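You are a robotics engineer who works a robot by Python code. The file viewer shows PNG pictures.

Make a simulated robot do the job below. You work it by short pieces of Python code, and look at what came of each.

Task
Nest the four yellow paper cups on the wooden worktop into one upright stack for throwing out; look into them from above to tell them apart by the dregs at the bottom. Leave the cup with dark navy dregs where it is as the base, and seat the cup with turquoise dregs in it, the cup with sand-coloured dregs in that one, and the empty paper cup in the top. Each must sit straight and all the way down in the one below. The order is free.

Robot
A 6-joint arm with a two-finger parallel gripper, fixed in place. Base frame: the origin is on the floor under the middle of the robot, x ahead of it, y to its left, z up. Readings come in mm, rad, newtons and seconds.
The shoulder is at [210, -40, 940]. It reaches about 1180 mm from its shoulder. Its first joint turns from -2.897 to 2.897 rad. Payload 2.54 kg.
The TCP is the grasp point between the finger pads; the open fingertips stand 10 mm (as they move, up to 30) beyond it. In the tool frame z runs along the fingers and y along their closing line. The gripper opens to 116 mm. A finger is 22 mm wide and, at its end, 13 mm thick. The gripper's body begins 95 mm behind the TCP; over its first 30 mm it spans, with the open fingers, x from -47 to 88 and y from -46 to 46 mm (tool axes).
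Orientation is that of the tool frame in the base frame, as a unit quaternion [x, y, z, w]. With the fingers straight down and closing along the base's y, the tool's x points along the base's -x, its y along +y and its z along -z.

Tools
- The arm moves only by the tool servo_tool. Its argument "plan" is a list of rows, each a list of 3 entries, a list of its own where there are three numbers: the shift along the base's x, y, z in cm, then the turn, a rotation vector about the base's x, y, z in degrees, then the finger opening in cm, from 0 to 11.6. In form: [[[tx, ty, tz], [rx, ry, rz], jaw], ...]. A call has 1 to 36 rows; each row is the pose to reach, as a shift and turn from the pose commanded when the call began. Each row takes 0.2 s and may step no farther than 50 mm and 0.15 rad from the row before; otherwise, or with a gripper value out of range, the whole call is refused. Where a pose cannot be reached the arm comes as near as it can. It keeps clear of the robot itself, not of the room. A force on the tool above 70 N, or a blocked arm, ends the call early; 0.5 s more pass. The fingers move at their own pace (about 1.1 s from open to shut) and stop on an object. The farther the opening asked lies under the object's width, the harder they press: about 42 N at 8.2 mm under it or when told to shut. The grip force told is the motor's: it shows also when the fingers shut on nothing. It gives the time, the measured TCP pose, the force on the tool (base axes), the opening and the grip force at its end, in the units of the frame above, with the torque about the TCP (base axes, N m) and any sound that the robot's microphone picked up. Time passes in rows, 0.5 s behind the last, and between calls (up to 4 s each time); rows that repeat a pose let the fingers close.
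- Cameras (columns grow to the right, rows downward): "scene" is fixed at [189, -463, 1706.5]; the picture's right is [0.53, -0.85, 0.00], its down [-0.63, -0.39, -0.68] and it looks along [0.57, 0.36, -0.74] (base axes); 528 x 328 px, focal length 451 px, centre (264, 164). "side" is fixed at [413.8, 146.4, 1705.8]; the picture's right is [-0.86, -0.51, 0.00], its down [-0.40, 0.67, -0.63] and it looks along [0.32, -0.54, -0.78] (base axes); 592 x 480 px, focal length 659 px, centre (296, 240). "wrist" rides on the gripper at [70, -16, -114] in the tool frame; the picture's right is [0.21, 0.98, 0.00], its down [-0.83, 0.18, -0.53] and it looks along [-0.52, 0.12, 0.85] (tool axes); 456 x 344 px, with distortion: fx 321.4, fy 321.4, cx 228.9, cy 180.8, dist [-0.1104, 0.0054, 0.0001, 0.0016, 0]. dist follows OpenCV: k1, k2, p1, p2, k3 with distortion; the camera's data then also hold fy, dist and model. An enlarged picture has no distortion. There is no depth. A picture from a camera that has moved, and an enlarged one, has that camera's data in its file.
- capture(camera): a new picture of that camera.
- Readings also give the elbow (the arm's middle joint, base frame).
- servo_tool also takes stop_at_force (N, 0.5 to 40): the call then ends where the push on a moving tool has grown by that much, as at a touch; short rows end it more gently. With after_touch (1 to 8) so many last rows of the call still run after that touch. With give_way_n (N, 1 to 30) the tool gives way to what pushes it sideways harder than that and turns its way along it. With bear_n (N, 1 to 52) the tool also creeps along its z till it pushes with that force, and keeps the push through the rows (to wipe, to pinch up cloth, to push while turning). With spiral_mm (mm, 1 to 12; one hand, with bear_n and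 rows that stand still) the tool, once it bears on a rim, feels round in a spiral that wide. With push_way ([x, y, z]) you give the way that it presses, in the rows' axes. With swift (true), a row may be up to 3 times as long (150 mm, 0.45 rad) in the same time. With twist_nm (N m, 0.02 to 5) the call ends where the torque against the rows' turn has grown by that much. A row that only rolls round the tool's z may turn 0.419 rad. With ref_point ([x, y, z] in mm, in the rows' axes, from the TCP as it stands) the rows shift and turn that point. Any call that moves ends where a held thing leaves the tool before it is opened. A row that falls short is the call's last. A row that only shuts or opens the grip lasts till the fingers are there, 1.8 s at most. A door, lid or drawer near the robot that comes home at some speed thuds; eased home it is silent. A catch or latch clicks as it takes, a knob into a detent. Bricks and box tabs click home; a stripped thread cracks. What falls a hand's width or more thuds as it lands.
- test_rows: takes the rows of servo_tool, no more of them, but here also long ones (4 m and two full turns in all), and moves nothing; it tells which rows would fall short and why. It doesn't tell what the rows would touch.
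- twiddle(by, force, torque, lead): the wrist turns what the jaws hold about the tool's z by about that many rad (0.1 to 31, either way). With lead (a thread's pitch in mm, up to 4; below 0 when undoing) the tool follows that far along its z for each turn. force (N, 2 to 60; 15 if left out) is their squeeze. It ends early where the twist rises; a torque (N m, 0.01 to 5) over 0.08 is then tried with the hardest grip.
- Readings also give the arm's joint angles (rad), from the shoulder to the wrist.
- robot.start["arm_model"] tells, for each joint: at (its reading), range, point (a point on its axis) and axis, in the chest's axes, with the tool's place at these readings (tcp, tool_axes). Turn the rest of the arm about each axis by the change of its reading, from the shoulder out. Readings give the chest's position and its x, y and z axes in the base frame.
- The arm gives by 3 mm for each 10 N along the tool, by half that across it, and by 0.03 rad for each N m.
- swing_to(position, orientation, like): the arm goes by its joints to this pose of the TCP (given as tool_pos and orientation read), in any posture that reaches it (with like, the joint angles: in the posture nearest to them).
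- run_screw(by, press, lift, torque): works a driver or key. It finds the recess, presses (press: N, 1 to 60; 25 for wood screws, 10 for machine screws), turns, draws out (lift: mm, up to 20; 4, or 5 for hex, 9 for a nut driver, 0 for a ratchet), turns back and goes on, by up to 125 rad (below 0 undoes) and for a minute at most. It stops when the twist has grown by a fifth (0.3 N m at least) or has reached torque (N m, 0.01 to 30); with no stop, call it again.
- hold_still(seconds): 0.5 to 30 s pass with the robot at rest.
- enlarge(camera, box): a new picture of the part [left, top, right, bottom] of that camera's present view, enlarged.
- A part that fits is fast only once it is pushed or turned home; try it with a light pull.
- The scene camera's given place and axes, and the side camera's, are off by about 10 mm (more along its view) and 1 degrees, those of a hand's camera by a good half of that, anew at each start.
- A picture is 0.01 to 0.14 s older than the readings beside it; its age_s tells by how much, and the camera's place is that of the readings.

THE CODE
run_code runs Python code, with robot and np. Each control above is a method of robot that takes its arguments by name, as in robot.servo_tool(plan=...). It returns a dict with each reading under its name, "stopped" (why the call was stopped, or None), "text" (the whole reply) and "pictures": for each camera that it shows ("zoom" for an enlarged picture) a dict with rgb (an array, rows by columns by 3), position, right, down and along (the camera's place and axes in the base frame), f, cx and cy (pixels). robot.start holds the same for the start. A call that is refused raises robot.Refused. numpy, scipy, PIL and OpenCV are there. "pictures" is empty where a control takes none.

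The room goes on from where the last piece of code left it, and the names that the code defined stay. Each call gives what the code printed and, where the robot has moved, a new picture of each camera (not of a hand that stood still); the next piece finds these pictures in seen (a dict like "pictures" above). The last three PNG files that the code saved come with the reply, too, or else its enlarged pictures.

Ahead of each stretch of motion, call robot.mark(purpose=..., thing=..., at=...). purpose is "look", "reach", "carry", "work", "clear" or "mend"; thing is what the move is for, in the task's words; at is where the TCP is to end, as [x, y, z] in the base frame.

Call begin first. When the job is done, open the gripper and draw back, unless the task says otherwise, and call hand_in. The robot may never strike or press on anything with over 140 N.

Request:
begin()

```text
The code runs in /workdir/runs/start0.
time_s: 0.0
tool_pos: [384.4, -90.9, 1243.0]
orientation: [0.0, 1.0, 0.001, 0.0]
ft_force: [0.8, 0.2, -0.3]
ft_torque: [-0.02, 0.02, -0.01]
gripper_width: 116.0
grasp_force: 0.0
joint angles: [0.279, -0.639, 0.0, 1.066, 0.0, 1.569, -0.279]
elbow: [-45.8, 34.7, 1298.6]
chest position: [210.7, -0.2, 940.5]
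chest axes: [[1.0, 0.0, -0.0004], [0.0, 1.0, 0.0002], [0.0004, -0.0002, 1.0]]
at 0 s; pictures: scene, wrist, side
```

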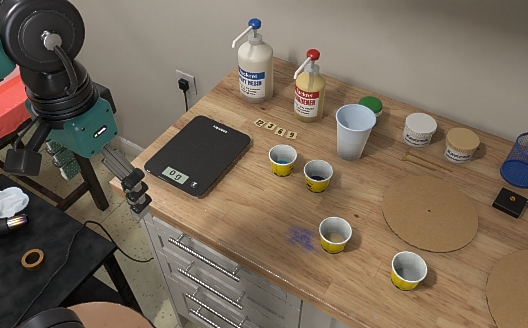

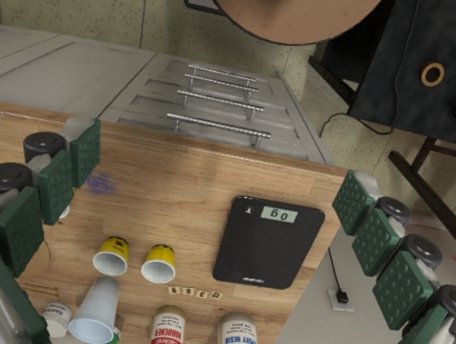

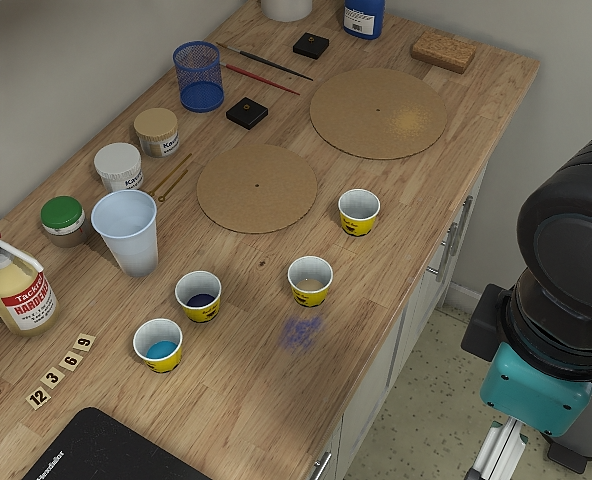

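```python
from PIL import Image
import cv2
print(robot.start.keys())
print(robot.start['arm_model'])
for k,p in robot.start['pictures'].items():
    print(k,{a:b for a,b in p.items() if a!='rgb'})
z1=robot.enlarge(camera='side',box=[120,255,240,385])
z2=robot.enlarge(camera='side',box=[270,180,400,320])
z3=robot.enlarge(camera='scene',box=[255,130,445,300])
print(z1['text'])
for i,z in enumerate([z1,z2,z3]):
    p=z['pictures']['zoom']; print({a:b for a,b in p.items() if a!='rgb'},p['rgb'].shape)
    Image.fromarray(p['rgb']).save(f'z{i}.png')
```

```text
dict_keys(['stopped', 'text', 'time_s', 'tool_pos', 'orientation', 'ft_force', 'ft_torque', 'gripper_width', 'grasp_force', 'joint angles', 'elbow', 'chest position', 'chest axes', 'pictures', 'arm_model'])
{'at': [0.27908, -0.63897, 0.0, 1.06587, 0.0007, 1.56992, -0.27908], 'range': [[-2.86234, 2.86234], [-0.90757, 1.46608], [0.0, 0.0], [0.48869, 2.9147], [-2.86234, 2.86234], [-2.00713, 2.00713], [-3.00197, 3.00197]], 'point': [[-0.3, -39.9, -159.2], [-0.4, -39.8, 0.8], [-77.0, -17.9, 108.0], [-255.7, 33.4, 358.0], [76.4, -61.8, 549.2], [172.5, -89.3, 549.2], [172.6, -89.3, 484.2]], 'axis': [[0.0004, -0.0002, -1.0], [0.0, 0.0, 0.0], [0.0, 0.0, 0.0], [0.0, 0.0, 0.0], [0.9613, -0.2754, 0.0004], [0.2754, 0.9613, 0.0006], [0.0014, 0.0002, -1.0]], 'slides': [False, False, False, False, False, False, False], 'tcp': [172.8, -89.3, 304.2], 'tool_axes': [[-1.0, -0.0001, -0.0014], [-0.0001, 1.0, 0.0002], [0.0014, 0.0002, -1.0]]}
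scene {'position': array([ 189. , -463. , 1706.5]), 'right': array([ 0.5273, -0.8497,  0.    ]), 'down': array([-0.6266, -0.3888, -0.6755]), 'along': array([ 0.5739,  0.3562, -0.7374]), 'f': 450.6, 'cx': 264.0, 'cy': 164.0, 'age_s': 0.022}
wrist {'position': array([ 312.8, -103.8, 1356.5]), 'right': array([-2.160e-01,  9.764e-01, -3.000e-04]), 'down': array([0.8252, 0.1828, 0.5346]), 'along': array([ 0.5219,  0.1152, -0.8451]), 'f': 321.4, 'cx': 228.9, 'cy': 180.8, 'fy': 321.4, 'dist': array([-1.104e-01,  5.400e-03,  1.000e-04,  1.600e-03,  0.000e+00]), 'model': 'radial', 'age_s': 0.025}
side {'position': array([ 413.8,  146.4, 1705.8]), 'right': array([-0.8585, -0.5128,  0.    ]), 'down': array([-0.4002,  0.6701, -0.6252]), 'along': array([ 0.3206, -0.5367, -0.7805]), 'f': 659.4, 'cx': 296.0, 'cy': 240.0, 'age_s': 0.032}
3.69 times; it has an f, cx and cy of its own
{'position': array([ 413.8,  146.4, 1705.8]), 'right': array([-0.8585, -0.5128,  0.    ]), 'down': array([-0.4002,  0.6701, -0.6252]), 'along': array([ 0.3206, -0.5367, -0.7805]), 'f': 2434.7, 'cx': 724.3, 'cy': -55.4, 'age_s': 0.032} (480, 592, 3)
{'position': array([ 413.8,  146.4, 1705.8]), 'right': array([-0.8585, -0.5128,  0.    ]), 'down': array([-0.4002,  0.6701, -0.6252]), 'along': array([ 0.3206, -0.5367, -0.7805]), 'f': 2260.8, 'cx': 162.3, 'cy': 205.7, 'age_s': 0.032} (480, 592, 3)
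{'position': array([ 189. , -463. , 1706.5]), 'right': array([ 0.5273, -0.8497,  0.    ]), 'down': array([-0.6266, -0.3888, -0.6755]), 'along': array([ 0.5739,  0.3562, -0.7374]), 'f': 869.4, 'cx': 98.1, 'cy': 65.6, 'age_s': 0.022} (328, 528, 3)
at 0 s; pictures: z0.png, z1.png, z2.png
```

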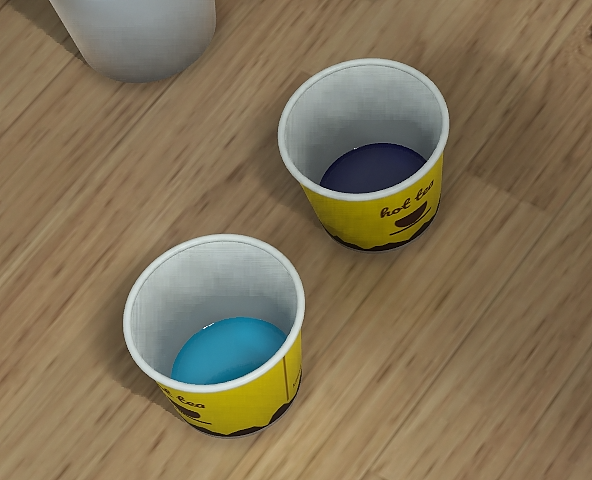

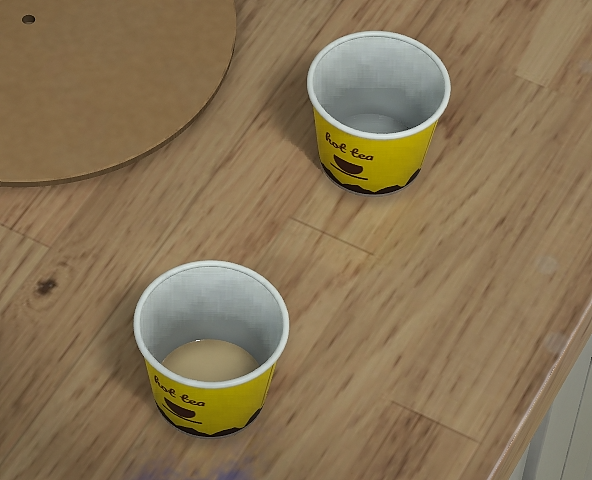

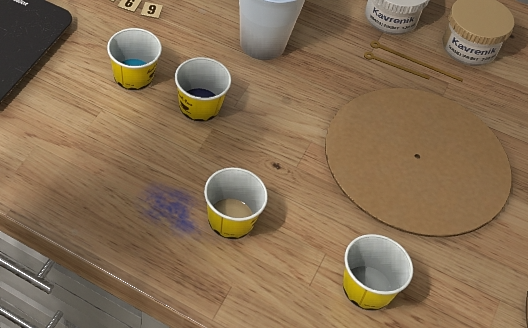

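```python
from scipy.spatial.transform import Rotation as Rot
from scipy.optimize import least_squares
def ray(p,u,v):
    x=(u-p['cx'])/p['f']; y=(v-p['cy'])/p.get('fy',p['f'])
    if 'dist' in p:
        K=np.array([[p['f'],0,p['cx']],[0,p['fy'],p['cy']],[0,0,1]])
        x,y=cv2.undistortPoints(np.array([[[u,v]]],float),K,np.array(p['dist']))[0,0]
    d=np.array(p['right'])*x+np.array(p['down'])*y+np.array(p['along'])
    return np.array(p['position']),d/np.linalg.norm(d)
def proj(p,P):
    P=np.atleast_2d(P)-np.array(p['position'])
    x=P@p['right']/(P@p['along']); y=P@p['down']/(P@p['along'])
    if 'dist' in p:
        k1,k2,p1,p2,k3=p['dist']; r2=x*x+y*y; g=1+k1*r2+k2*r2*r2
        x,y=x*g+2*p1*x*y+p2*(r2+2*x*x), y*g+p1*(r2+2*y*y)+2*p2*x*y
    return np.stack([x*p['f']+p['cx'],y*p.get('fy',p['f'])+p['cy']],-1)
def tri(rs):
    A=np.zeros((3,3));b=np.zeros(3)
    for o,d in rs:
        M=np.eye(3)-np.outer(d,d);A+=M;b+=M@o
    P=np.linalg.solve(A,b)
    return P,[np.linalg.norm(np.cross(P-o,d)) for o,d in rs]
def onz(p,u,v,z):
    o,d=ray(p,u,v); return o+d*(z-o[2])/d[2]
S=robot.start['pictures']
px={'turq':dict(scene=(282.5,154.5),side=(158,339.5),wrist=(158.5,271)),
'navy':dict(scene=(318.5,170),side=(198.5,289.5),wrist=(110,263.5)),
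'sand':dict(scene=(335.5,229.5),side=(310,274.5)),
'empty':dict(scene=(409.5,267),side=(359,204.5))}
C0={}
for k,v in px.items():
    P,e=tri([ray(S[c],*v[c]) for c in ['scene','side']]); print(k,P,e); C0[k]=P
    if 'wrist' in v: print('  ',tri([ray(S[c],*v[c]) for c in v]))
Z={}
for k,v in px.items():
    for c in v:
        u,w=v[c]
        hw,hh={'scene':(44,27.3),'side':(49.3,40),'wrist':(38,28.7)}[c]
        w+= {'scene':5,'side':7,'wrist':-6}[c]
        Z[k,c]=robot.enlarge(camera=c,box=[u-hw,w-hh,u+hw,w+hh])['pictures']['zoom']
for c in ['scene','side','wrist']:
    ims=[Z[k,c]['rgb'] for k in px if (k,c) in Z]
    im=np.vstack([np.hstack(ims[i:i+2]) for i in range(0,len(ims),2)])
    Image.fromarray(im).save(f'{c}_z.png')
```

```text
turq [ 788.98805146 -131.01600344  979.73690774] [np.float64(9.61121247476598), np.float64(9.611212474766239)]
   (array([ 792.15453156, -131.85992819,  962.48719298]), [np.float64(17.897372773014368), np.float64(4.3104222800533885), np.float64(14.027849157977393)])
navy [ 790.49107654 -219.79300636  979.12594023] [np.float64(9.548029957326245), np.float64(9.548029957326671)]
   (array([ 793.25157448, -221.7209274 ,  962.84492496]), [np.float64(17.55504024452159), np.float64(4.297547891318241), np.float64(13.740400815412293)])
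sand [ 673.61854935 -317.41346649  978.01400887] [np.float64(8.115153165093368), np.float64(8.115153165093403)]
empty [ 674.52433491 -466.76334045  975.08987969] [np.float64(6.39417884137409), np.float64(6.394178841374059)]
at 0 s; pictures: scene_z.png, side_z.png, wrist_z.png
```

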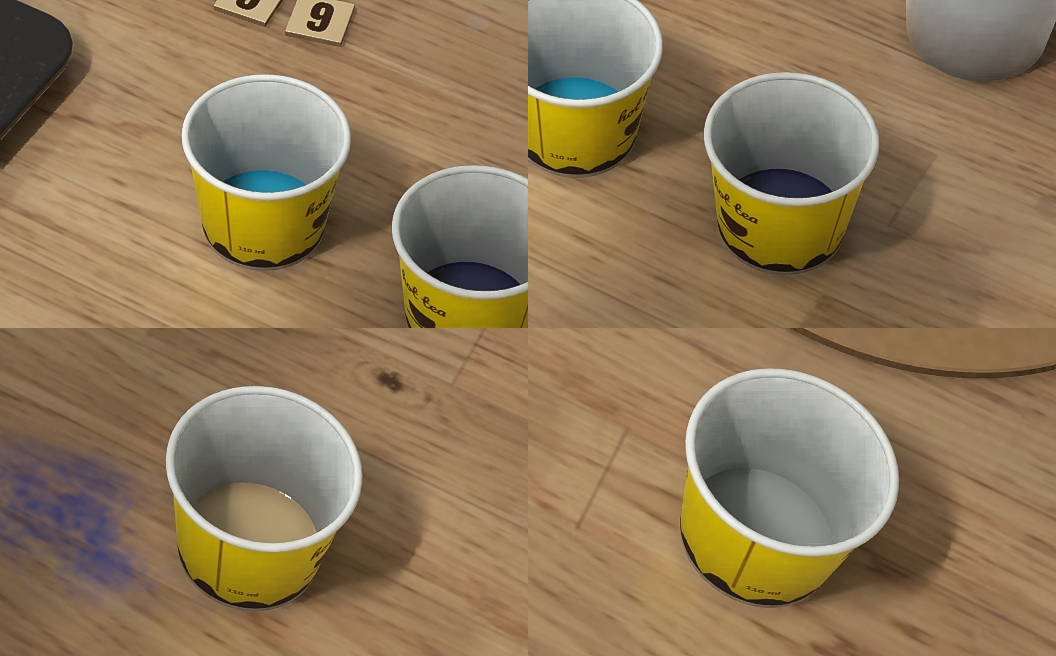

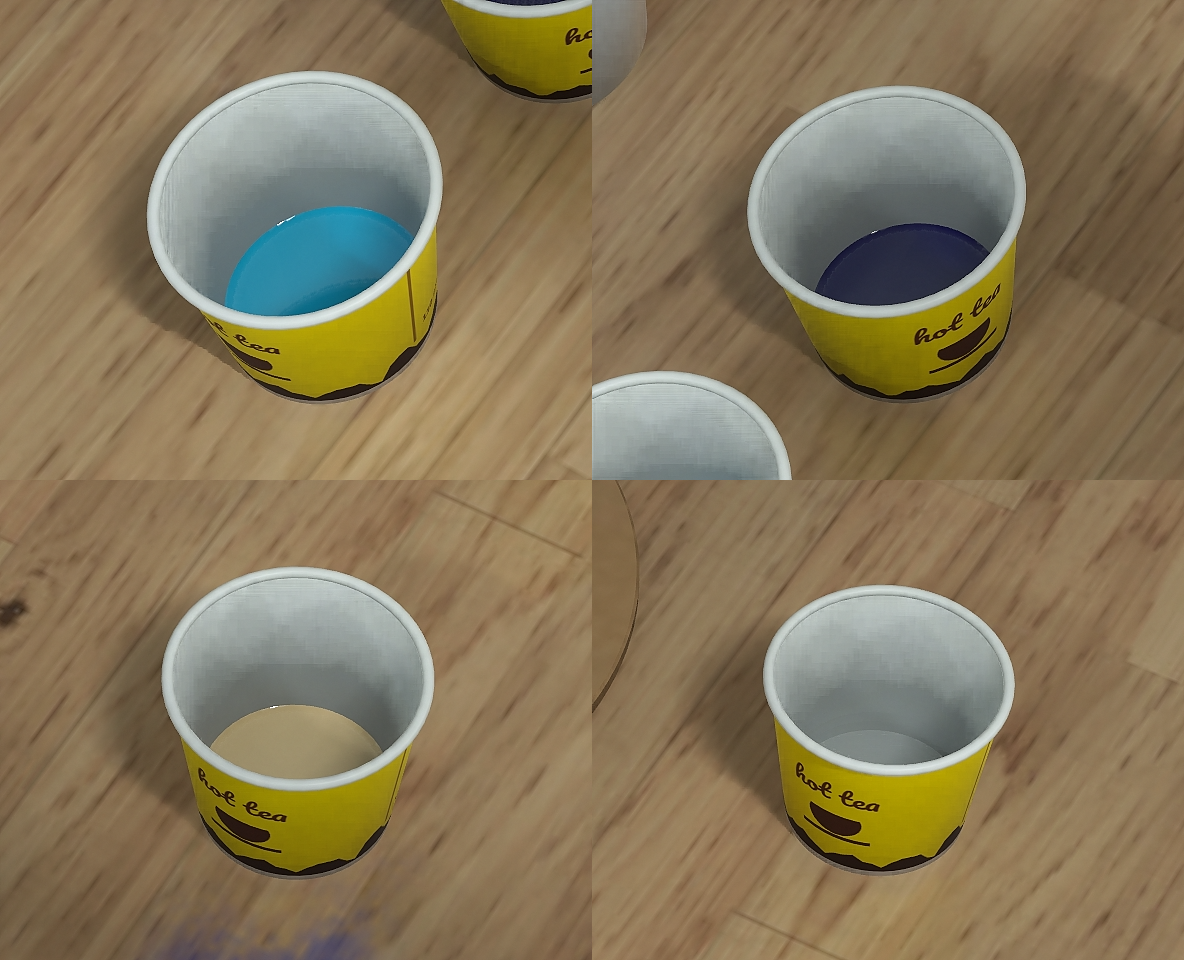

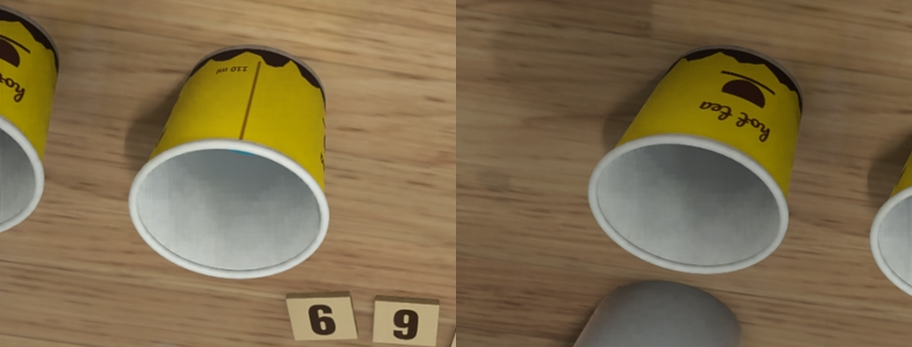

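```python
g1=robot.enlarge(camera='scene',box=[40,110,220,225])['pictures']['zoom']
g2=robot.enlarge(camera='side',box=[440,340,592,480])['pictures']['zoom']
g3=robot.enlarge(camera='wrist',box=[0,0,456,344])['pictures']['zoom']
for i,g in enumerate([g1,g2,g3]):
    Image.fromarray(g['rgb']).resize((g['rgb'].shape[1]*2,g['rgb'].shape[0]*2),Image.LANCZOS).save(f'g{i}.png')
    print({a:b for a,b in g.items() if a!='rgb'})
```

```text
{'position': array([ 189. , -463. , 1706.5]), 'right': array([ 0.5273, -0.8497,  0.    ]), 'down': array([-0.6266, -0.3888, -0.6755]), 'along': array([ 0.5739,  0.3562, -0.7374]), 'f': 1285.2, 'cx': 646.2, 'cy': 154.0, 'age_s': 0.022}
{'position': array([ 413.8,  146.4, 1705.8]), 'right': array([-0.8585, -0.5128,  0.    ]), 'down': array([-0.4002,  0.6701, -0.6252]), 'along': array([ 0.3206, -0.5367, -0.7805]), 'f': 2260.8, 'cx': -422.9, 'cy': -342.9, 'age_s': 0.032}
{'position': array([ 312.8, -103.8, 1356.5]), 'right': array([-2.160e-01,  9.764e-01, -3.000e-04]), 'down': array([0.8252, 0.1828, 0.5346]), 'along': array([ 0.5219,  0.1152, -0.8451]), 'f': 286.6, 'cx': 230.5, 'cy': 183.1, 'age_s': 0.025}
at 0 s; pictures: g0.png, g1.png, g2.png
```

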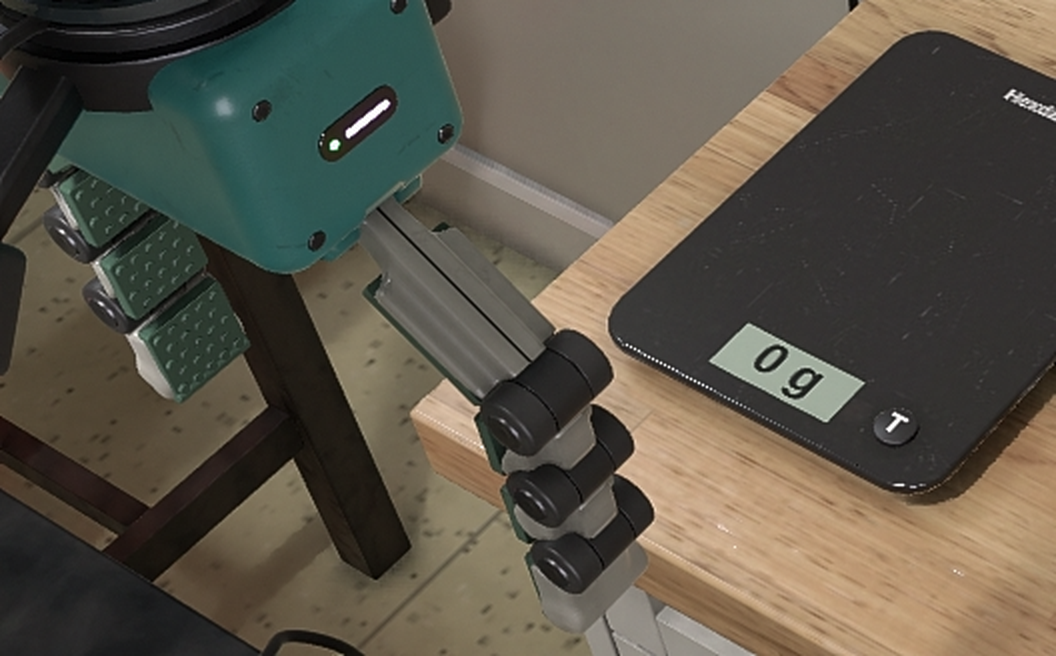

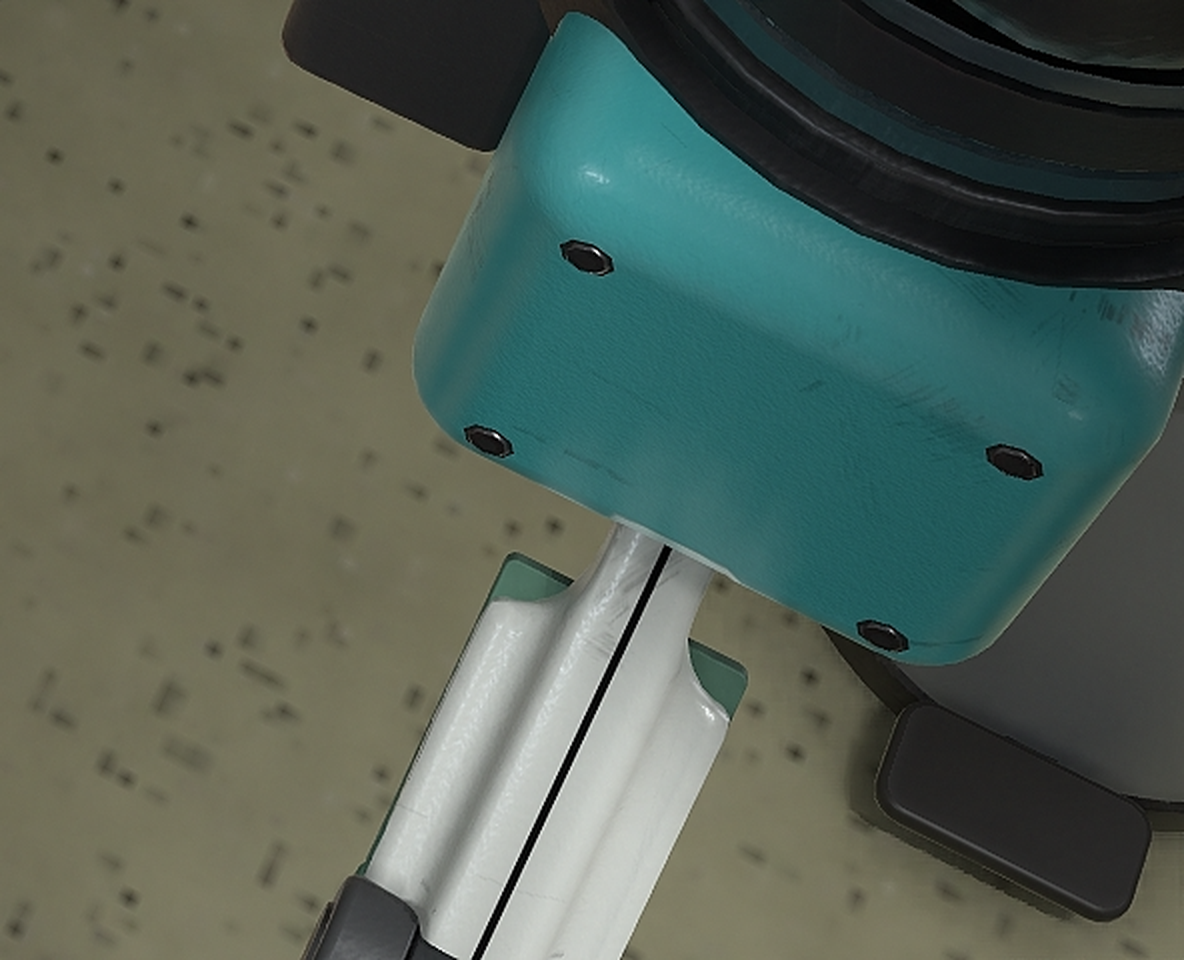

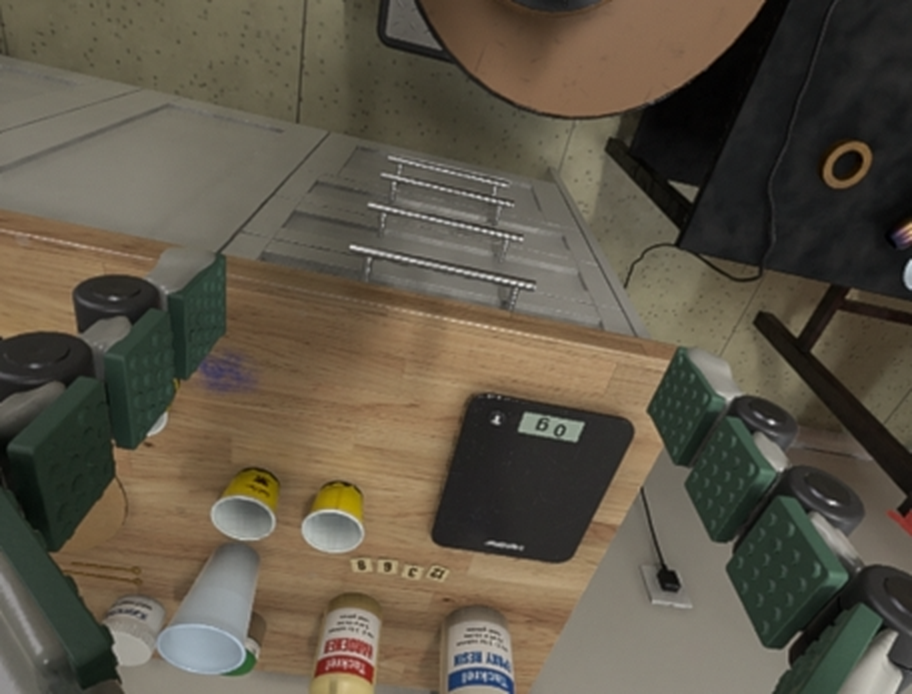

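```python
from scipy import ndimage as ndi
def rim_outline(p,seed,n=90,rmax=220):
    im=p['rgb'].astype(float)
    g=ndi.gaussian_filter(im,(1,1,0))
    # grey/white or blue inside versus wood/yellow outside
    ratio=g[...,2]/(g[...,0]+1)
    m=ratio>0.82
    m=ndi.binary_opening(m,iterations=1)
    m=ndi.binary_fill_holes(m)
    lab,_=ndi.label(m); m=lab==lab[int(seed[1]),int(seed[0])]
    cs,_=cv2.findContours(m.astype(np.uint8),cv2.RETR_EXTERNAL,cv2.CHAIN_APPROX_NONE)
    c=max(cs,key=len)[:,0].astype(np.float32)
    (x,y),(a,b),ang=cv2.fitEllipse(c)
    t=np.linspace(0,2*np.pi,n,endpoint=False); ca,sa=np.cos(np.radians(ang)),np.sin(np.radians(ang))
    R=np.array([[ca,-sa],[sa,ca]])
    pts=(R@np.array([a/2*np.cos(t),b/2*np.sin(t)])).T+[x,y]
    nr=(R@np.array([np.cos(t)/a,np.sin(t)/b])).T; nr/=np.linalg.norm(nr,axis=1)[:,None]
    s=np.arange(-5,5.01,0.25); out=[]
    for q,nn in zip(pts,nr):
        L=q+s[:,None]*nn
        v=ndi.map_coordinates(g[...,2],[L[:,1],L[:,0]],order=1)
        d=ndi.gaussian_filter1d(v,2,order=1); i=d.argmin(); out.append(L[i])
    return np.array(out)+0.5
RIM={}
for (k,c),p in Z.items():
    o,d=ray(S[c],*px[k][c]); seed=proj(p,o+d*800)[0]
    if k=='sand': seed=seed-[0,30]
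    RIM[k,c]=rim_outline(p,seed)
def draw(p,ptsl,cols=[(255,0,0),(0,255,0),(0,0,255),(255,0,255)]):
    im=p['rgb'].copy()
    for j,pts in enumerate(ptsl):
        for q in pts:
            cv2.circle(im,(int(q[0]),int(q[1])),1,cols[j%len(cols)],-1)
    return im
for c in ['scene','side','wrist']:
    ims=[draw(Z[k,c],[RIM[k,c]]) for k in px if (k,c) in Z]
    im=np.vstack([np.hstack(ims[i:i+2]) for i in range(0,len(ims),2)])
    Image.fromarray(im).save(f'{c}_z.png')
# single-view fit with R=32.5
for (k,c),pts in RIM.items():
    p=Z[k,c]; D=np.array([ray(p,*q)[1] for q in pts]); o=p['position']
    def res(x):
        n=np.array([x[3],x[4],1]);n/=np.linalg.norm(n)
        P=o+D*(((x[:3]-o)@n)/(D@n))[:,None]
        return np.linalg.norm(P-x[:3],axis=1)-31
    r=least_squares(res,np.r_[C0[k],0,0],loss='soft_l1',f_scale=0.2)
    print(k,c,r.x.round(3),np.std(r.fun).round(3))
```

```text
turq scene [ 7.95889e+02 -1.35318e+02  9.84972e+02 -3.30000e-02 -9.00000e-03] 0.062
turq side [ 7.82365e+02 -1.28505e+02  9.73221e+02 -8.00000e-03  1.20000e-02] 0.031
turq wrist [ 8.06619000e+02 -1.34725000e+02  9.32146000e+02 -3.76610082e+07
  2.12094458e+06] 1.412
navy scene [ 7.94109e+02 -2.24168e+02  9.86731e+02 -3.00000e-02 -7.00000e-03] 0.058
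navy side [ 782.195 -215.53   973.835   -1.937    1.886] 0.035
navy wrist [ 8.11073000e+02 -2.29258000e+02  9.28716000e+02 -5.97450564e+07
  1.45282809e+07] 1.675
sand scene [ 6.75752e+02 -3.21537e+02  9.85826e+02 -2.70000e-02 -6.00000e-03] 0.043
sand side [ 6.66760e+02 -3.15199e+02  9.74269e+02 -2.00000e-03  1.70000e-02] 0.033
empty scene [ 6.73280e+02 -4.68324e+02  9.86836e+02 -2.30900e+00  2.60000e-02] 0.041
empty side [ 6.68182e+02 -4.62204e+02  9.74662e+02 -4.00000e-03  2.20000e-02] 0.041
at 0 s; pictures: scene_z.png, side_z.png, wrist_z.png
```

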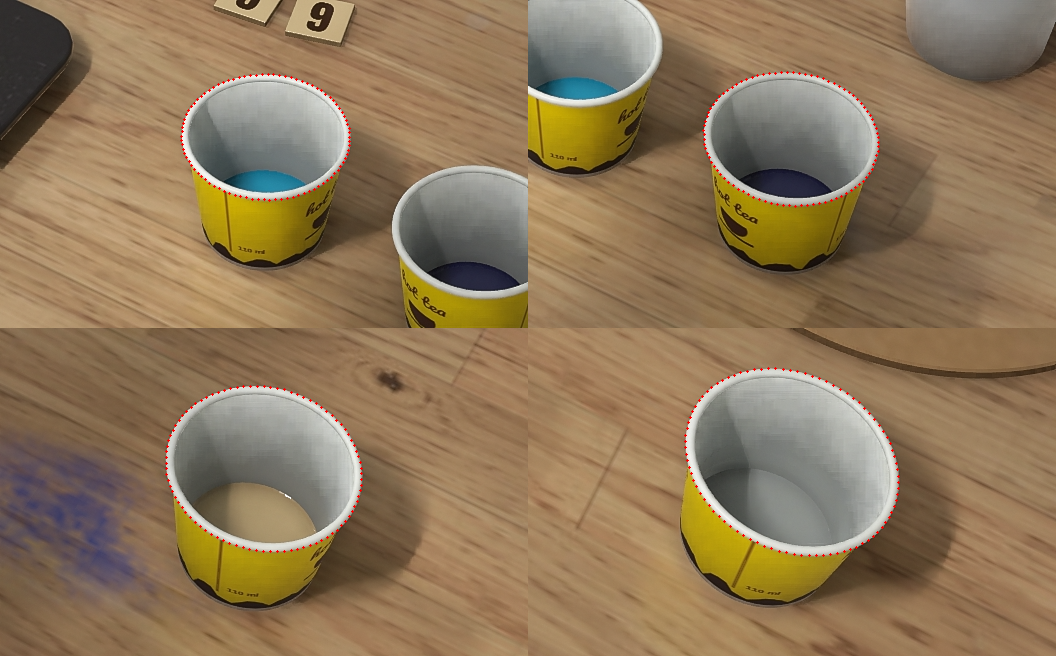

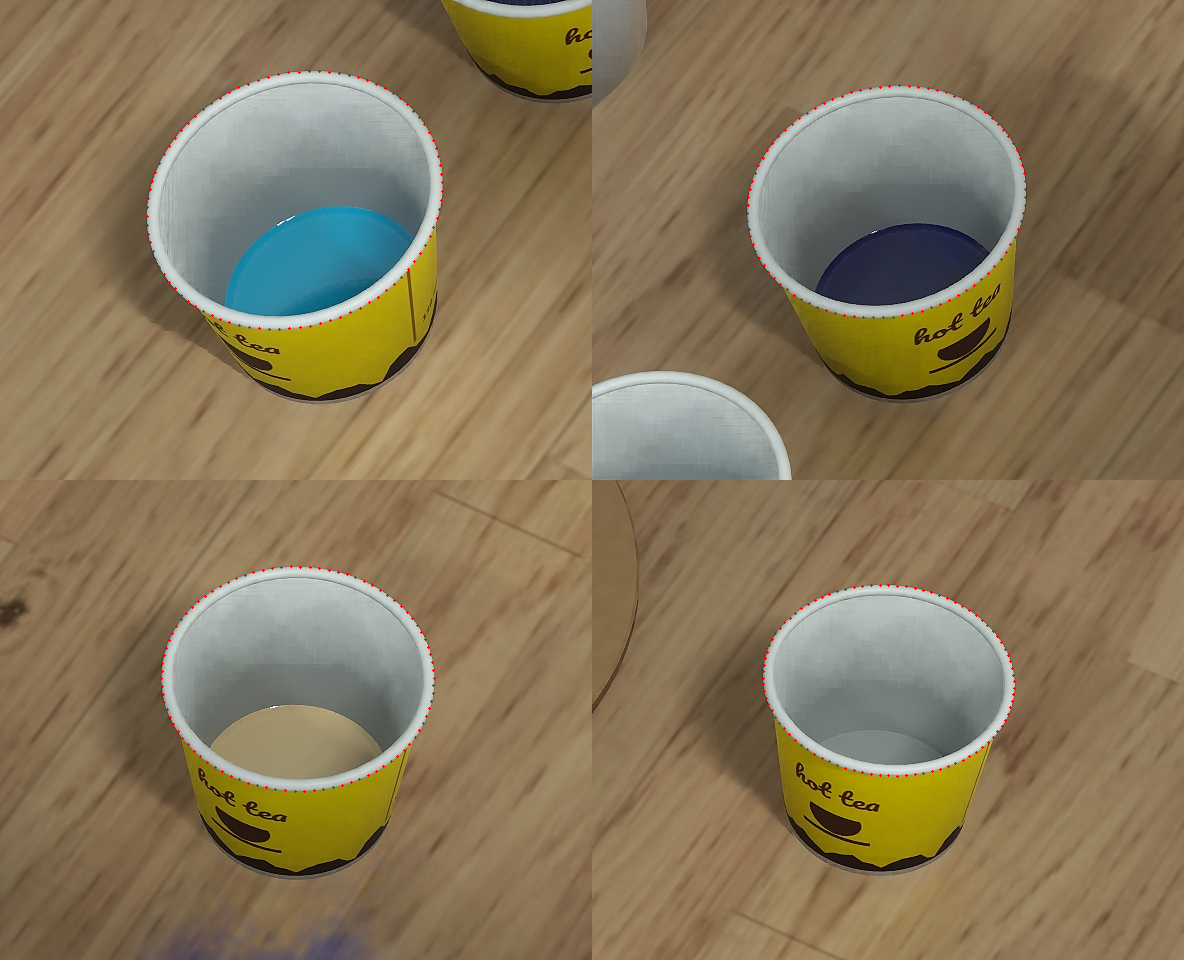

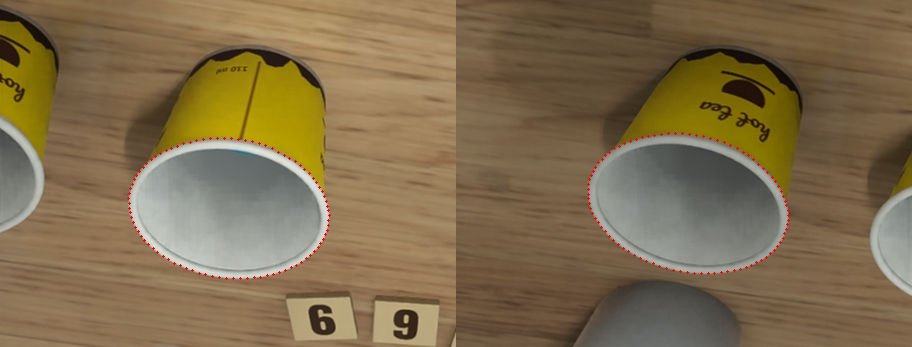

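```python
names=['turq','navy','sand','empty']
Rtool0=Rot.from_quat(robot.start['orientation']).as_matrix()
def camR(p): return np.array([p['right'],p['down'],p['along']]).T
def fix(p,d):
    R=camR(p); q=dict(p)
    q['position']=np.array(p['position'])+R@d[:3]
    R2=R@Rot.from_rotvec(np.radians(d[3:6])).as_matrix()
    q['right'],q['down'],q['along']=R2.T
    return q
def rays(p,pts):
    pts=np.asarray(pts,float)
    x=(pts[:,0]-p['cx'])/p['f']; y=(pts[:,1]-p['cy'])/p['f']
    D=np.stack([x,y,np.ones_like(x)],1)@camR(p).T
    return np.array(p['position']),D/np.linalg.norm(D,axis=1)[:,None]
def torus_res(p,pts,c,R0,r,n=np.array([0,0,1.])):
    o,D=rays(p,pts)
    P=o+D*(((c-o)@n)/(D@n))[:,None]-c
    rho=np.linalg.norm(P,axis=1); rad=P/rho[:,None]; t=np.cross(n,rad)
    m=np.cross(t,D); m/=np.linalg.norm(m,axis=1)[:,None]
    return (rho-R0)*np.abs((m*rad).sum(1))-r
OBS=[(k,c,Z[k,c],RIM[k,c][::3]) for (k,c) in RIM]
sig={'scene':np.array([6,6,10,.6,.6,.6]),'side':np.array([6,6,10,.6,.6,.6]),'wrist':np.array([3.5,3.5,5,.35,.35,.35])}
def unpack(x):
    return dict(scene=x[0:6],side=x[6:12],wrist=x[12:18]),{k:np.r_[x[18+2*i:20+2*i],x[26]] for i,k in enumerate(names)},x[27],x[28]
def resid(x):
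    cd,C,R0,r=unpack(x); out=[cd[c]/sig[c] for c in cd]+[[(r-1.3)/0.2]]
    for k,c,p,pts in OBS: out.append(torus_res(fix(p,cd[c]),pts,C[k],R0,r)/0.25)
    return np.concatenate(out)
x0=np.r_[np.zeros(18),np.concatenate([C0[k][:2] for k in names]),970,30,1.3]
r=least_squares(resid,x0); X=r.x; cov=np.linalg.inv(r.jac.T@r.jac)
np.set_printoptions(precision=2,suppress=True,linewidth=150)
CD,C,R0,rt=unpack(X); print(CD,C,R0,rt,r.cost); print(np.sqrt(np.diag(cov)))
```

```text
{'scene': array([-0.5 , 10.47,  4.3 , -0.66, -0.51,  0.12]), 'side': array([-1.64,  3.77,  1.11, -0.18,  0.14,  0.55]), 'wrist': array([-0.46,  3.64, -4.25, -0.12,  0.34,  0.01])} {'turq': array([ 787.55, -130.06,  957.33]), 'navy': array([ 787.56, -219.48,  957.33]), 'sand': array([ 668.31, -318.7 ,  957.33]), 'empty': array([ 668.29, -467.85,  957.33])} 30.118808411595314 1.3739310280056267 17.04578103994207
[4.34 3.48 6.62 0.11 0.21 0.21 4.42 3.48 5.81 0.12 0.19 0.22 2.97 2.9  3.95 0.16 0.21 0.22 6.94 3.67 6.95 3.87 5.57 4.24 5.71 5.73 7.77 0.46 0.14]
at 0 s; pictures: none, as the robot has not moved
```

```python
p=Z['sand','side']
Image.fromarray(p['rgb'][220:420,150:450]).resize((1200,800),Image.BICUBIC).save('a.png')
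p=Z['empty','scene']
Image.fromarray(p['rgb'][100:300,120:420]).resize((1200,800),Image.BICUBIC).save('b.png')
```

```text
at 0 s; pictures: a.png, b.png
```

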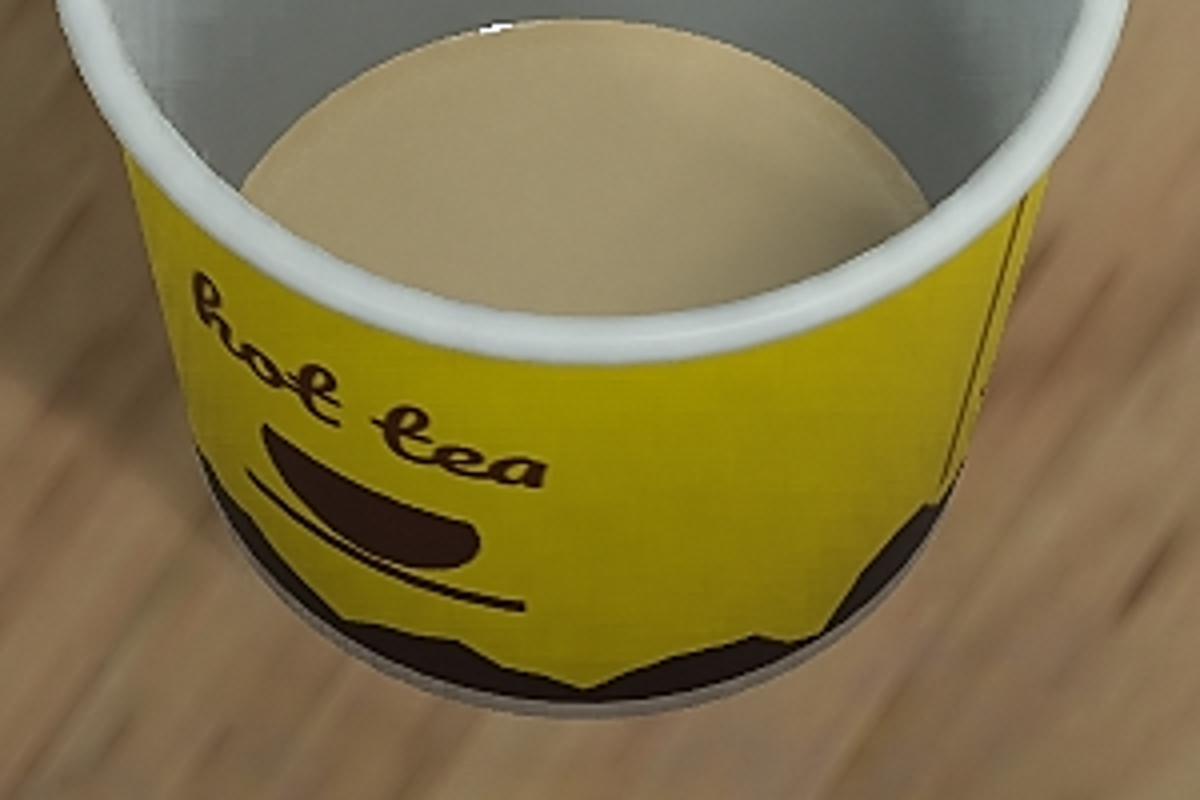

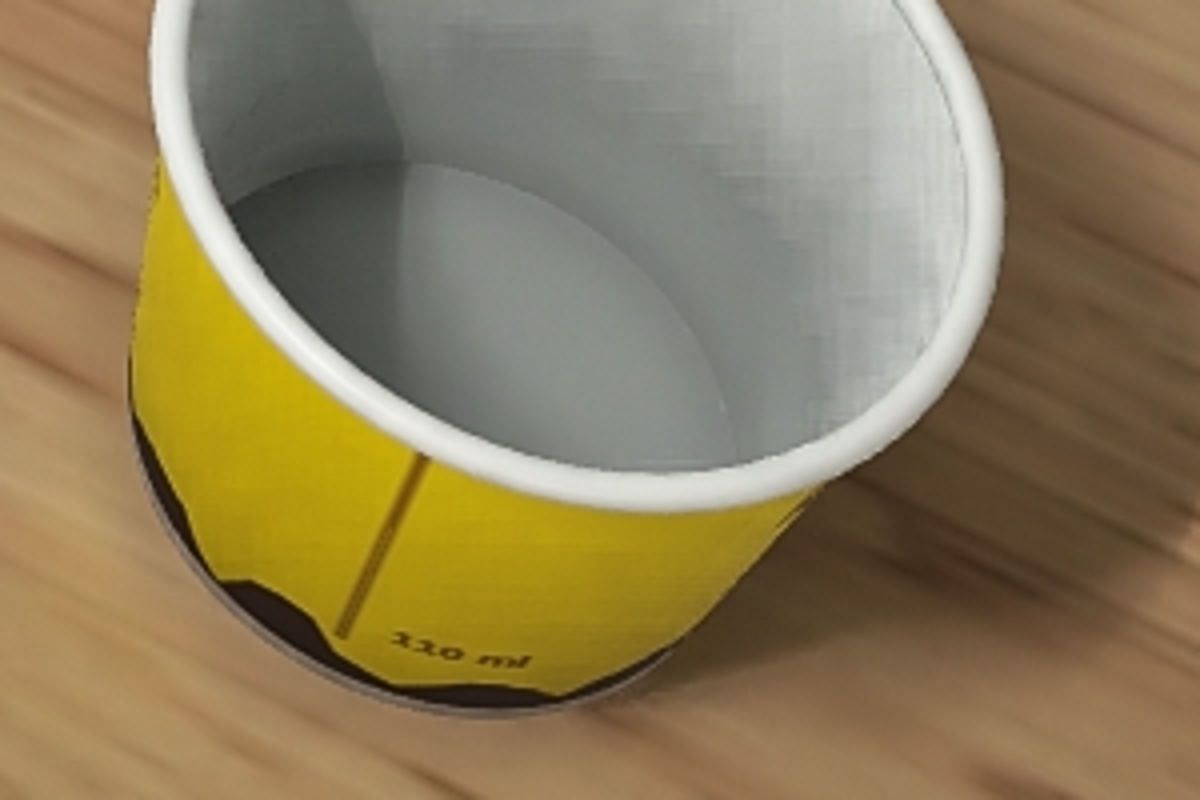

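```python
b1=np.array([(222,515),(270,590),(340,651),(430,697),(575,720),(700,704),(800,660),(880,598),(935,528)])/4+[150,220]
b2=np.array([(130,420),(160,512),(215,595),(300,667),(400,708),(500,719),(600,699),(660,666)])/4+[120,100]
f=lambda x:np.r_[torus_res(fix(Z['sand','side'],CD['side']),b1,C['sand']-[0,0,x[0]],x[1],0),torus_res(fix(Z['empty','scene'],CD['scene']),b2,C['empty']-[0,0,x[0]],x[1],0)]
r=least_squares(f,[55,23]);print(r.x,r.fun)
d1=np.array([(245,187),(330,95),(450,37),(575,18),(700,38),(830,103),(925,200)])/4+[150,220]
r=least_squares(lambda x:torus_res(fix(Z['sand','side'],CD['side']),d1,C['sand']-[0,0,x[0]],x[1],0),[45,23]);print('dregs',r.x,r.fun)
d2=np.array([(232,205),(310,170),(410,162),(520,188),(620,250),(700,345),(738,455)])/4+[120,100]
r=least_squares(lambda x:torus_res(fix(Z['empty','scene'],CD['scene']),d2,C['empty']-[0,0,x[0]],x[1],0),[45,23]);print('floor',r.x,r.fun)
F={c:fix(S[c],CD[c]) for c in S}
print('plastic cup rim',tri([ray(F['scene'],355.5,118),ray(F['side'],124.5,213.5),ray(F['wrist'],92,329)]))
print('red pump',tri([ray(F['scene'],314,53),ray(F['side'],-20,232)]), 'nozzle',tri([ray(F['scene'],295,77),ray(F['side'],41,271)]))
for n,(c,u,v) in dict(hard=('scene',309,114),resin=('scene',256,95),sc1=('scene',250,138),sc2=('scene',200,196)).items(): print(n,onz(F[c],u,v,905))
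```

```text
[50.06 23.45] [-0.06  0.1   0.15  0.21 -0.   -0.1  -0.31 -0.35 -0.18 -0.17 -0.33 -0.1   0.19  0.16  0.14  0.24  0.43]
dregs [43.7 22.8] [ 0.02  0.12  0.09  0.11 -0.11 -0.25  0.03]
floor [46.39 22.93] [-0.23 -0.2  -0.11  0.06  0.06  0.12  0.3 ]
plastic cup rim (array([ 917.26, -239.29, 1017.97]), [np.float64(1.4205208919864134), np.float64(2.0581084599903763), np.float64(2.5706583163217127)])
red pump (array([ 994.2 ,  -89.06, 1091.6 ]), [np.float64(0.9957741452705923), np.float64(0.9957741452706669)]) nozzle (array([ 902.52,  -89.12, 1079.81]), [np.float64(1.8377850817601495), np.float64(1.8377850817601387)])
hard [991.91 -90.58 905.  ]
resin [984.45  69.35 905.  ]
sc1 [836.77  -7.9  905.  ]
sc2 [626.19 -13.31 905.  ]
at 0 s; pictures: none, as the robot has not moved
```

```python
fL0=robot.enlarge(camera='wrist',box=[30,108,130,192])['pictures']['zoom']
fR0=robot.enlarge(camera='wrist',box=[310,160,410,244])['pictures']['zoom']
fS0=robot.enlarge(camera='scene',box=[45,150,165,225])['pictures']['zoom']
T0=np.array(robot.start['tool_pos'])
def padpts(T,R,w,tip,s): return np.array([T+R@np.array([x,s*w/2,z]) for x in(-11,11) for z in (tip,tip-10,tip-20)])
a=draw(fL0,[proj(fL0,padpts(T0,Rtool0,116,10,-1)),proj(fix(fL0,CD['wrist']),padpts(T0,Rtool0,116,10,-1))])
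b=draw(fR0,[proj(fR0,padpts(T0,Rtool0,116,10,1)),proj(fix(fR0,CD['wrist']),padpts(T0,Rtool0,116,10,1))])
pp=np.vstack([padpts(T0,Rtool0,116,10,s) for s in(-1,1)])
c=draw(fS0,[proj(fS0,pp),proj(fix(fS0,CD['scene']),pp)])
for n,i in zip('abc',(a,b,c)): Image.fromarray(i).resize((i.shape[1]*2,i.shape[0]*2),Image.BICUBIC).save(n+'.png')
print(robot.test_rows(plan=[[[40.3,-3.9,-19],[0,0,0],8],[[40.3,-3.9,-27],[0,0,0],8],[[40.3,-12.9,-27],[0,0,0],8],[[28.4,-22.8,-27],[0,0,0],8],[[28.4,-37.7,-27],[0,0,0],8]])['text'])
```

```text
every row is in reach
at 0 s; pictures: scene, wrist, side, a.png, b.png, c.png
```

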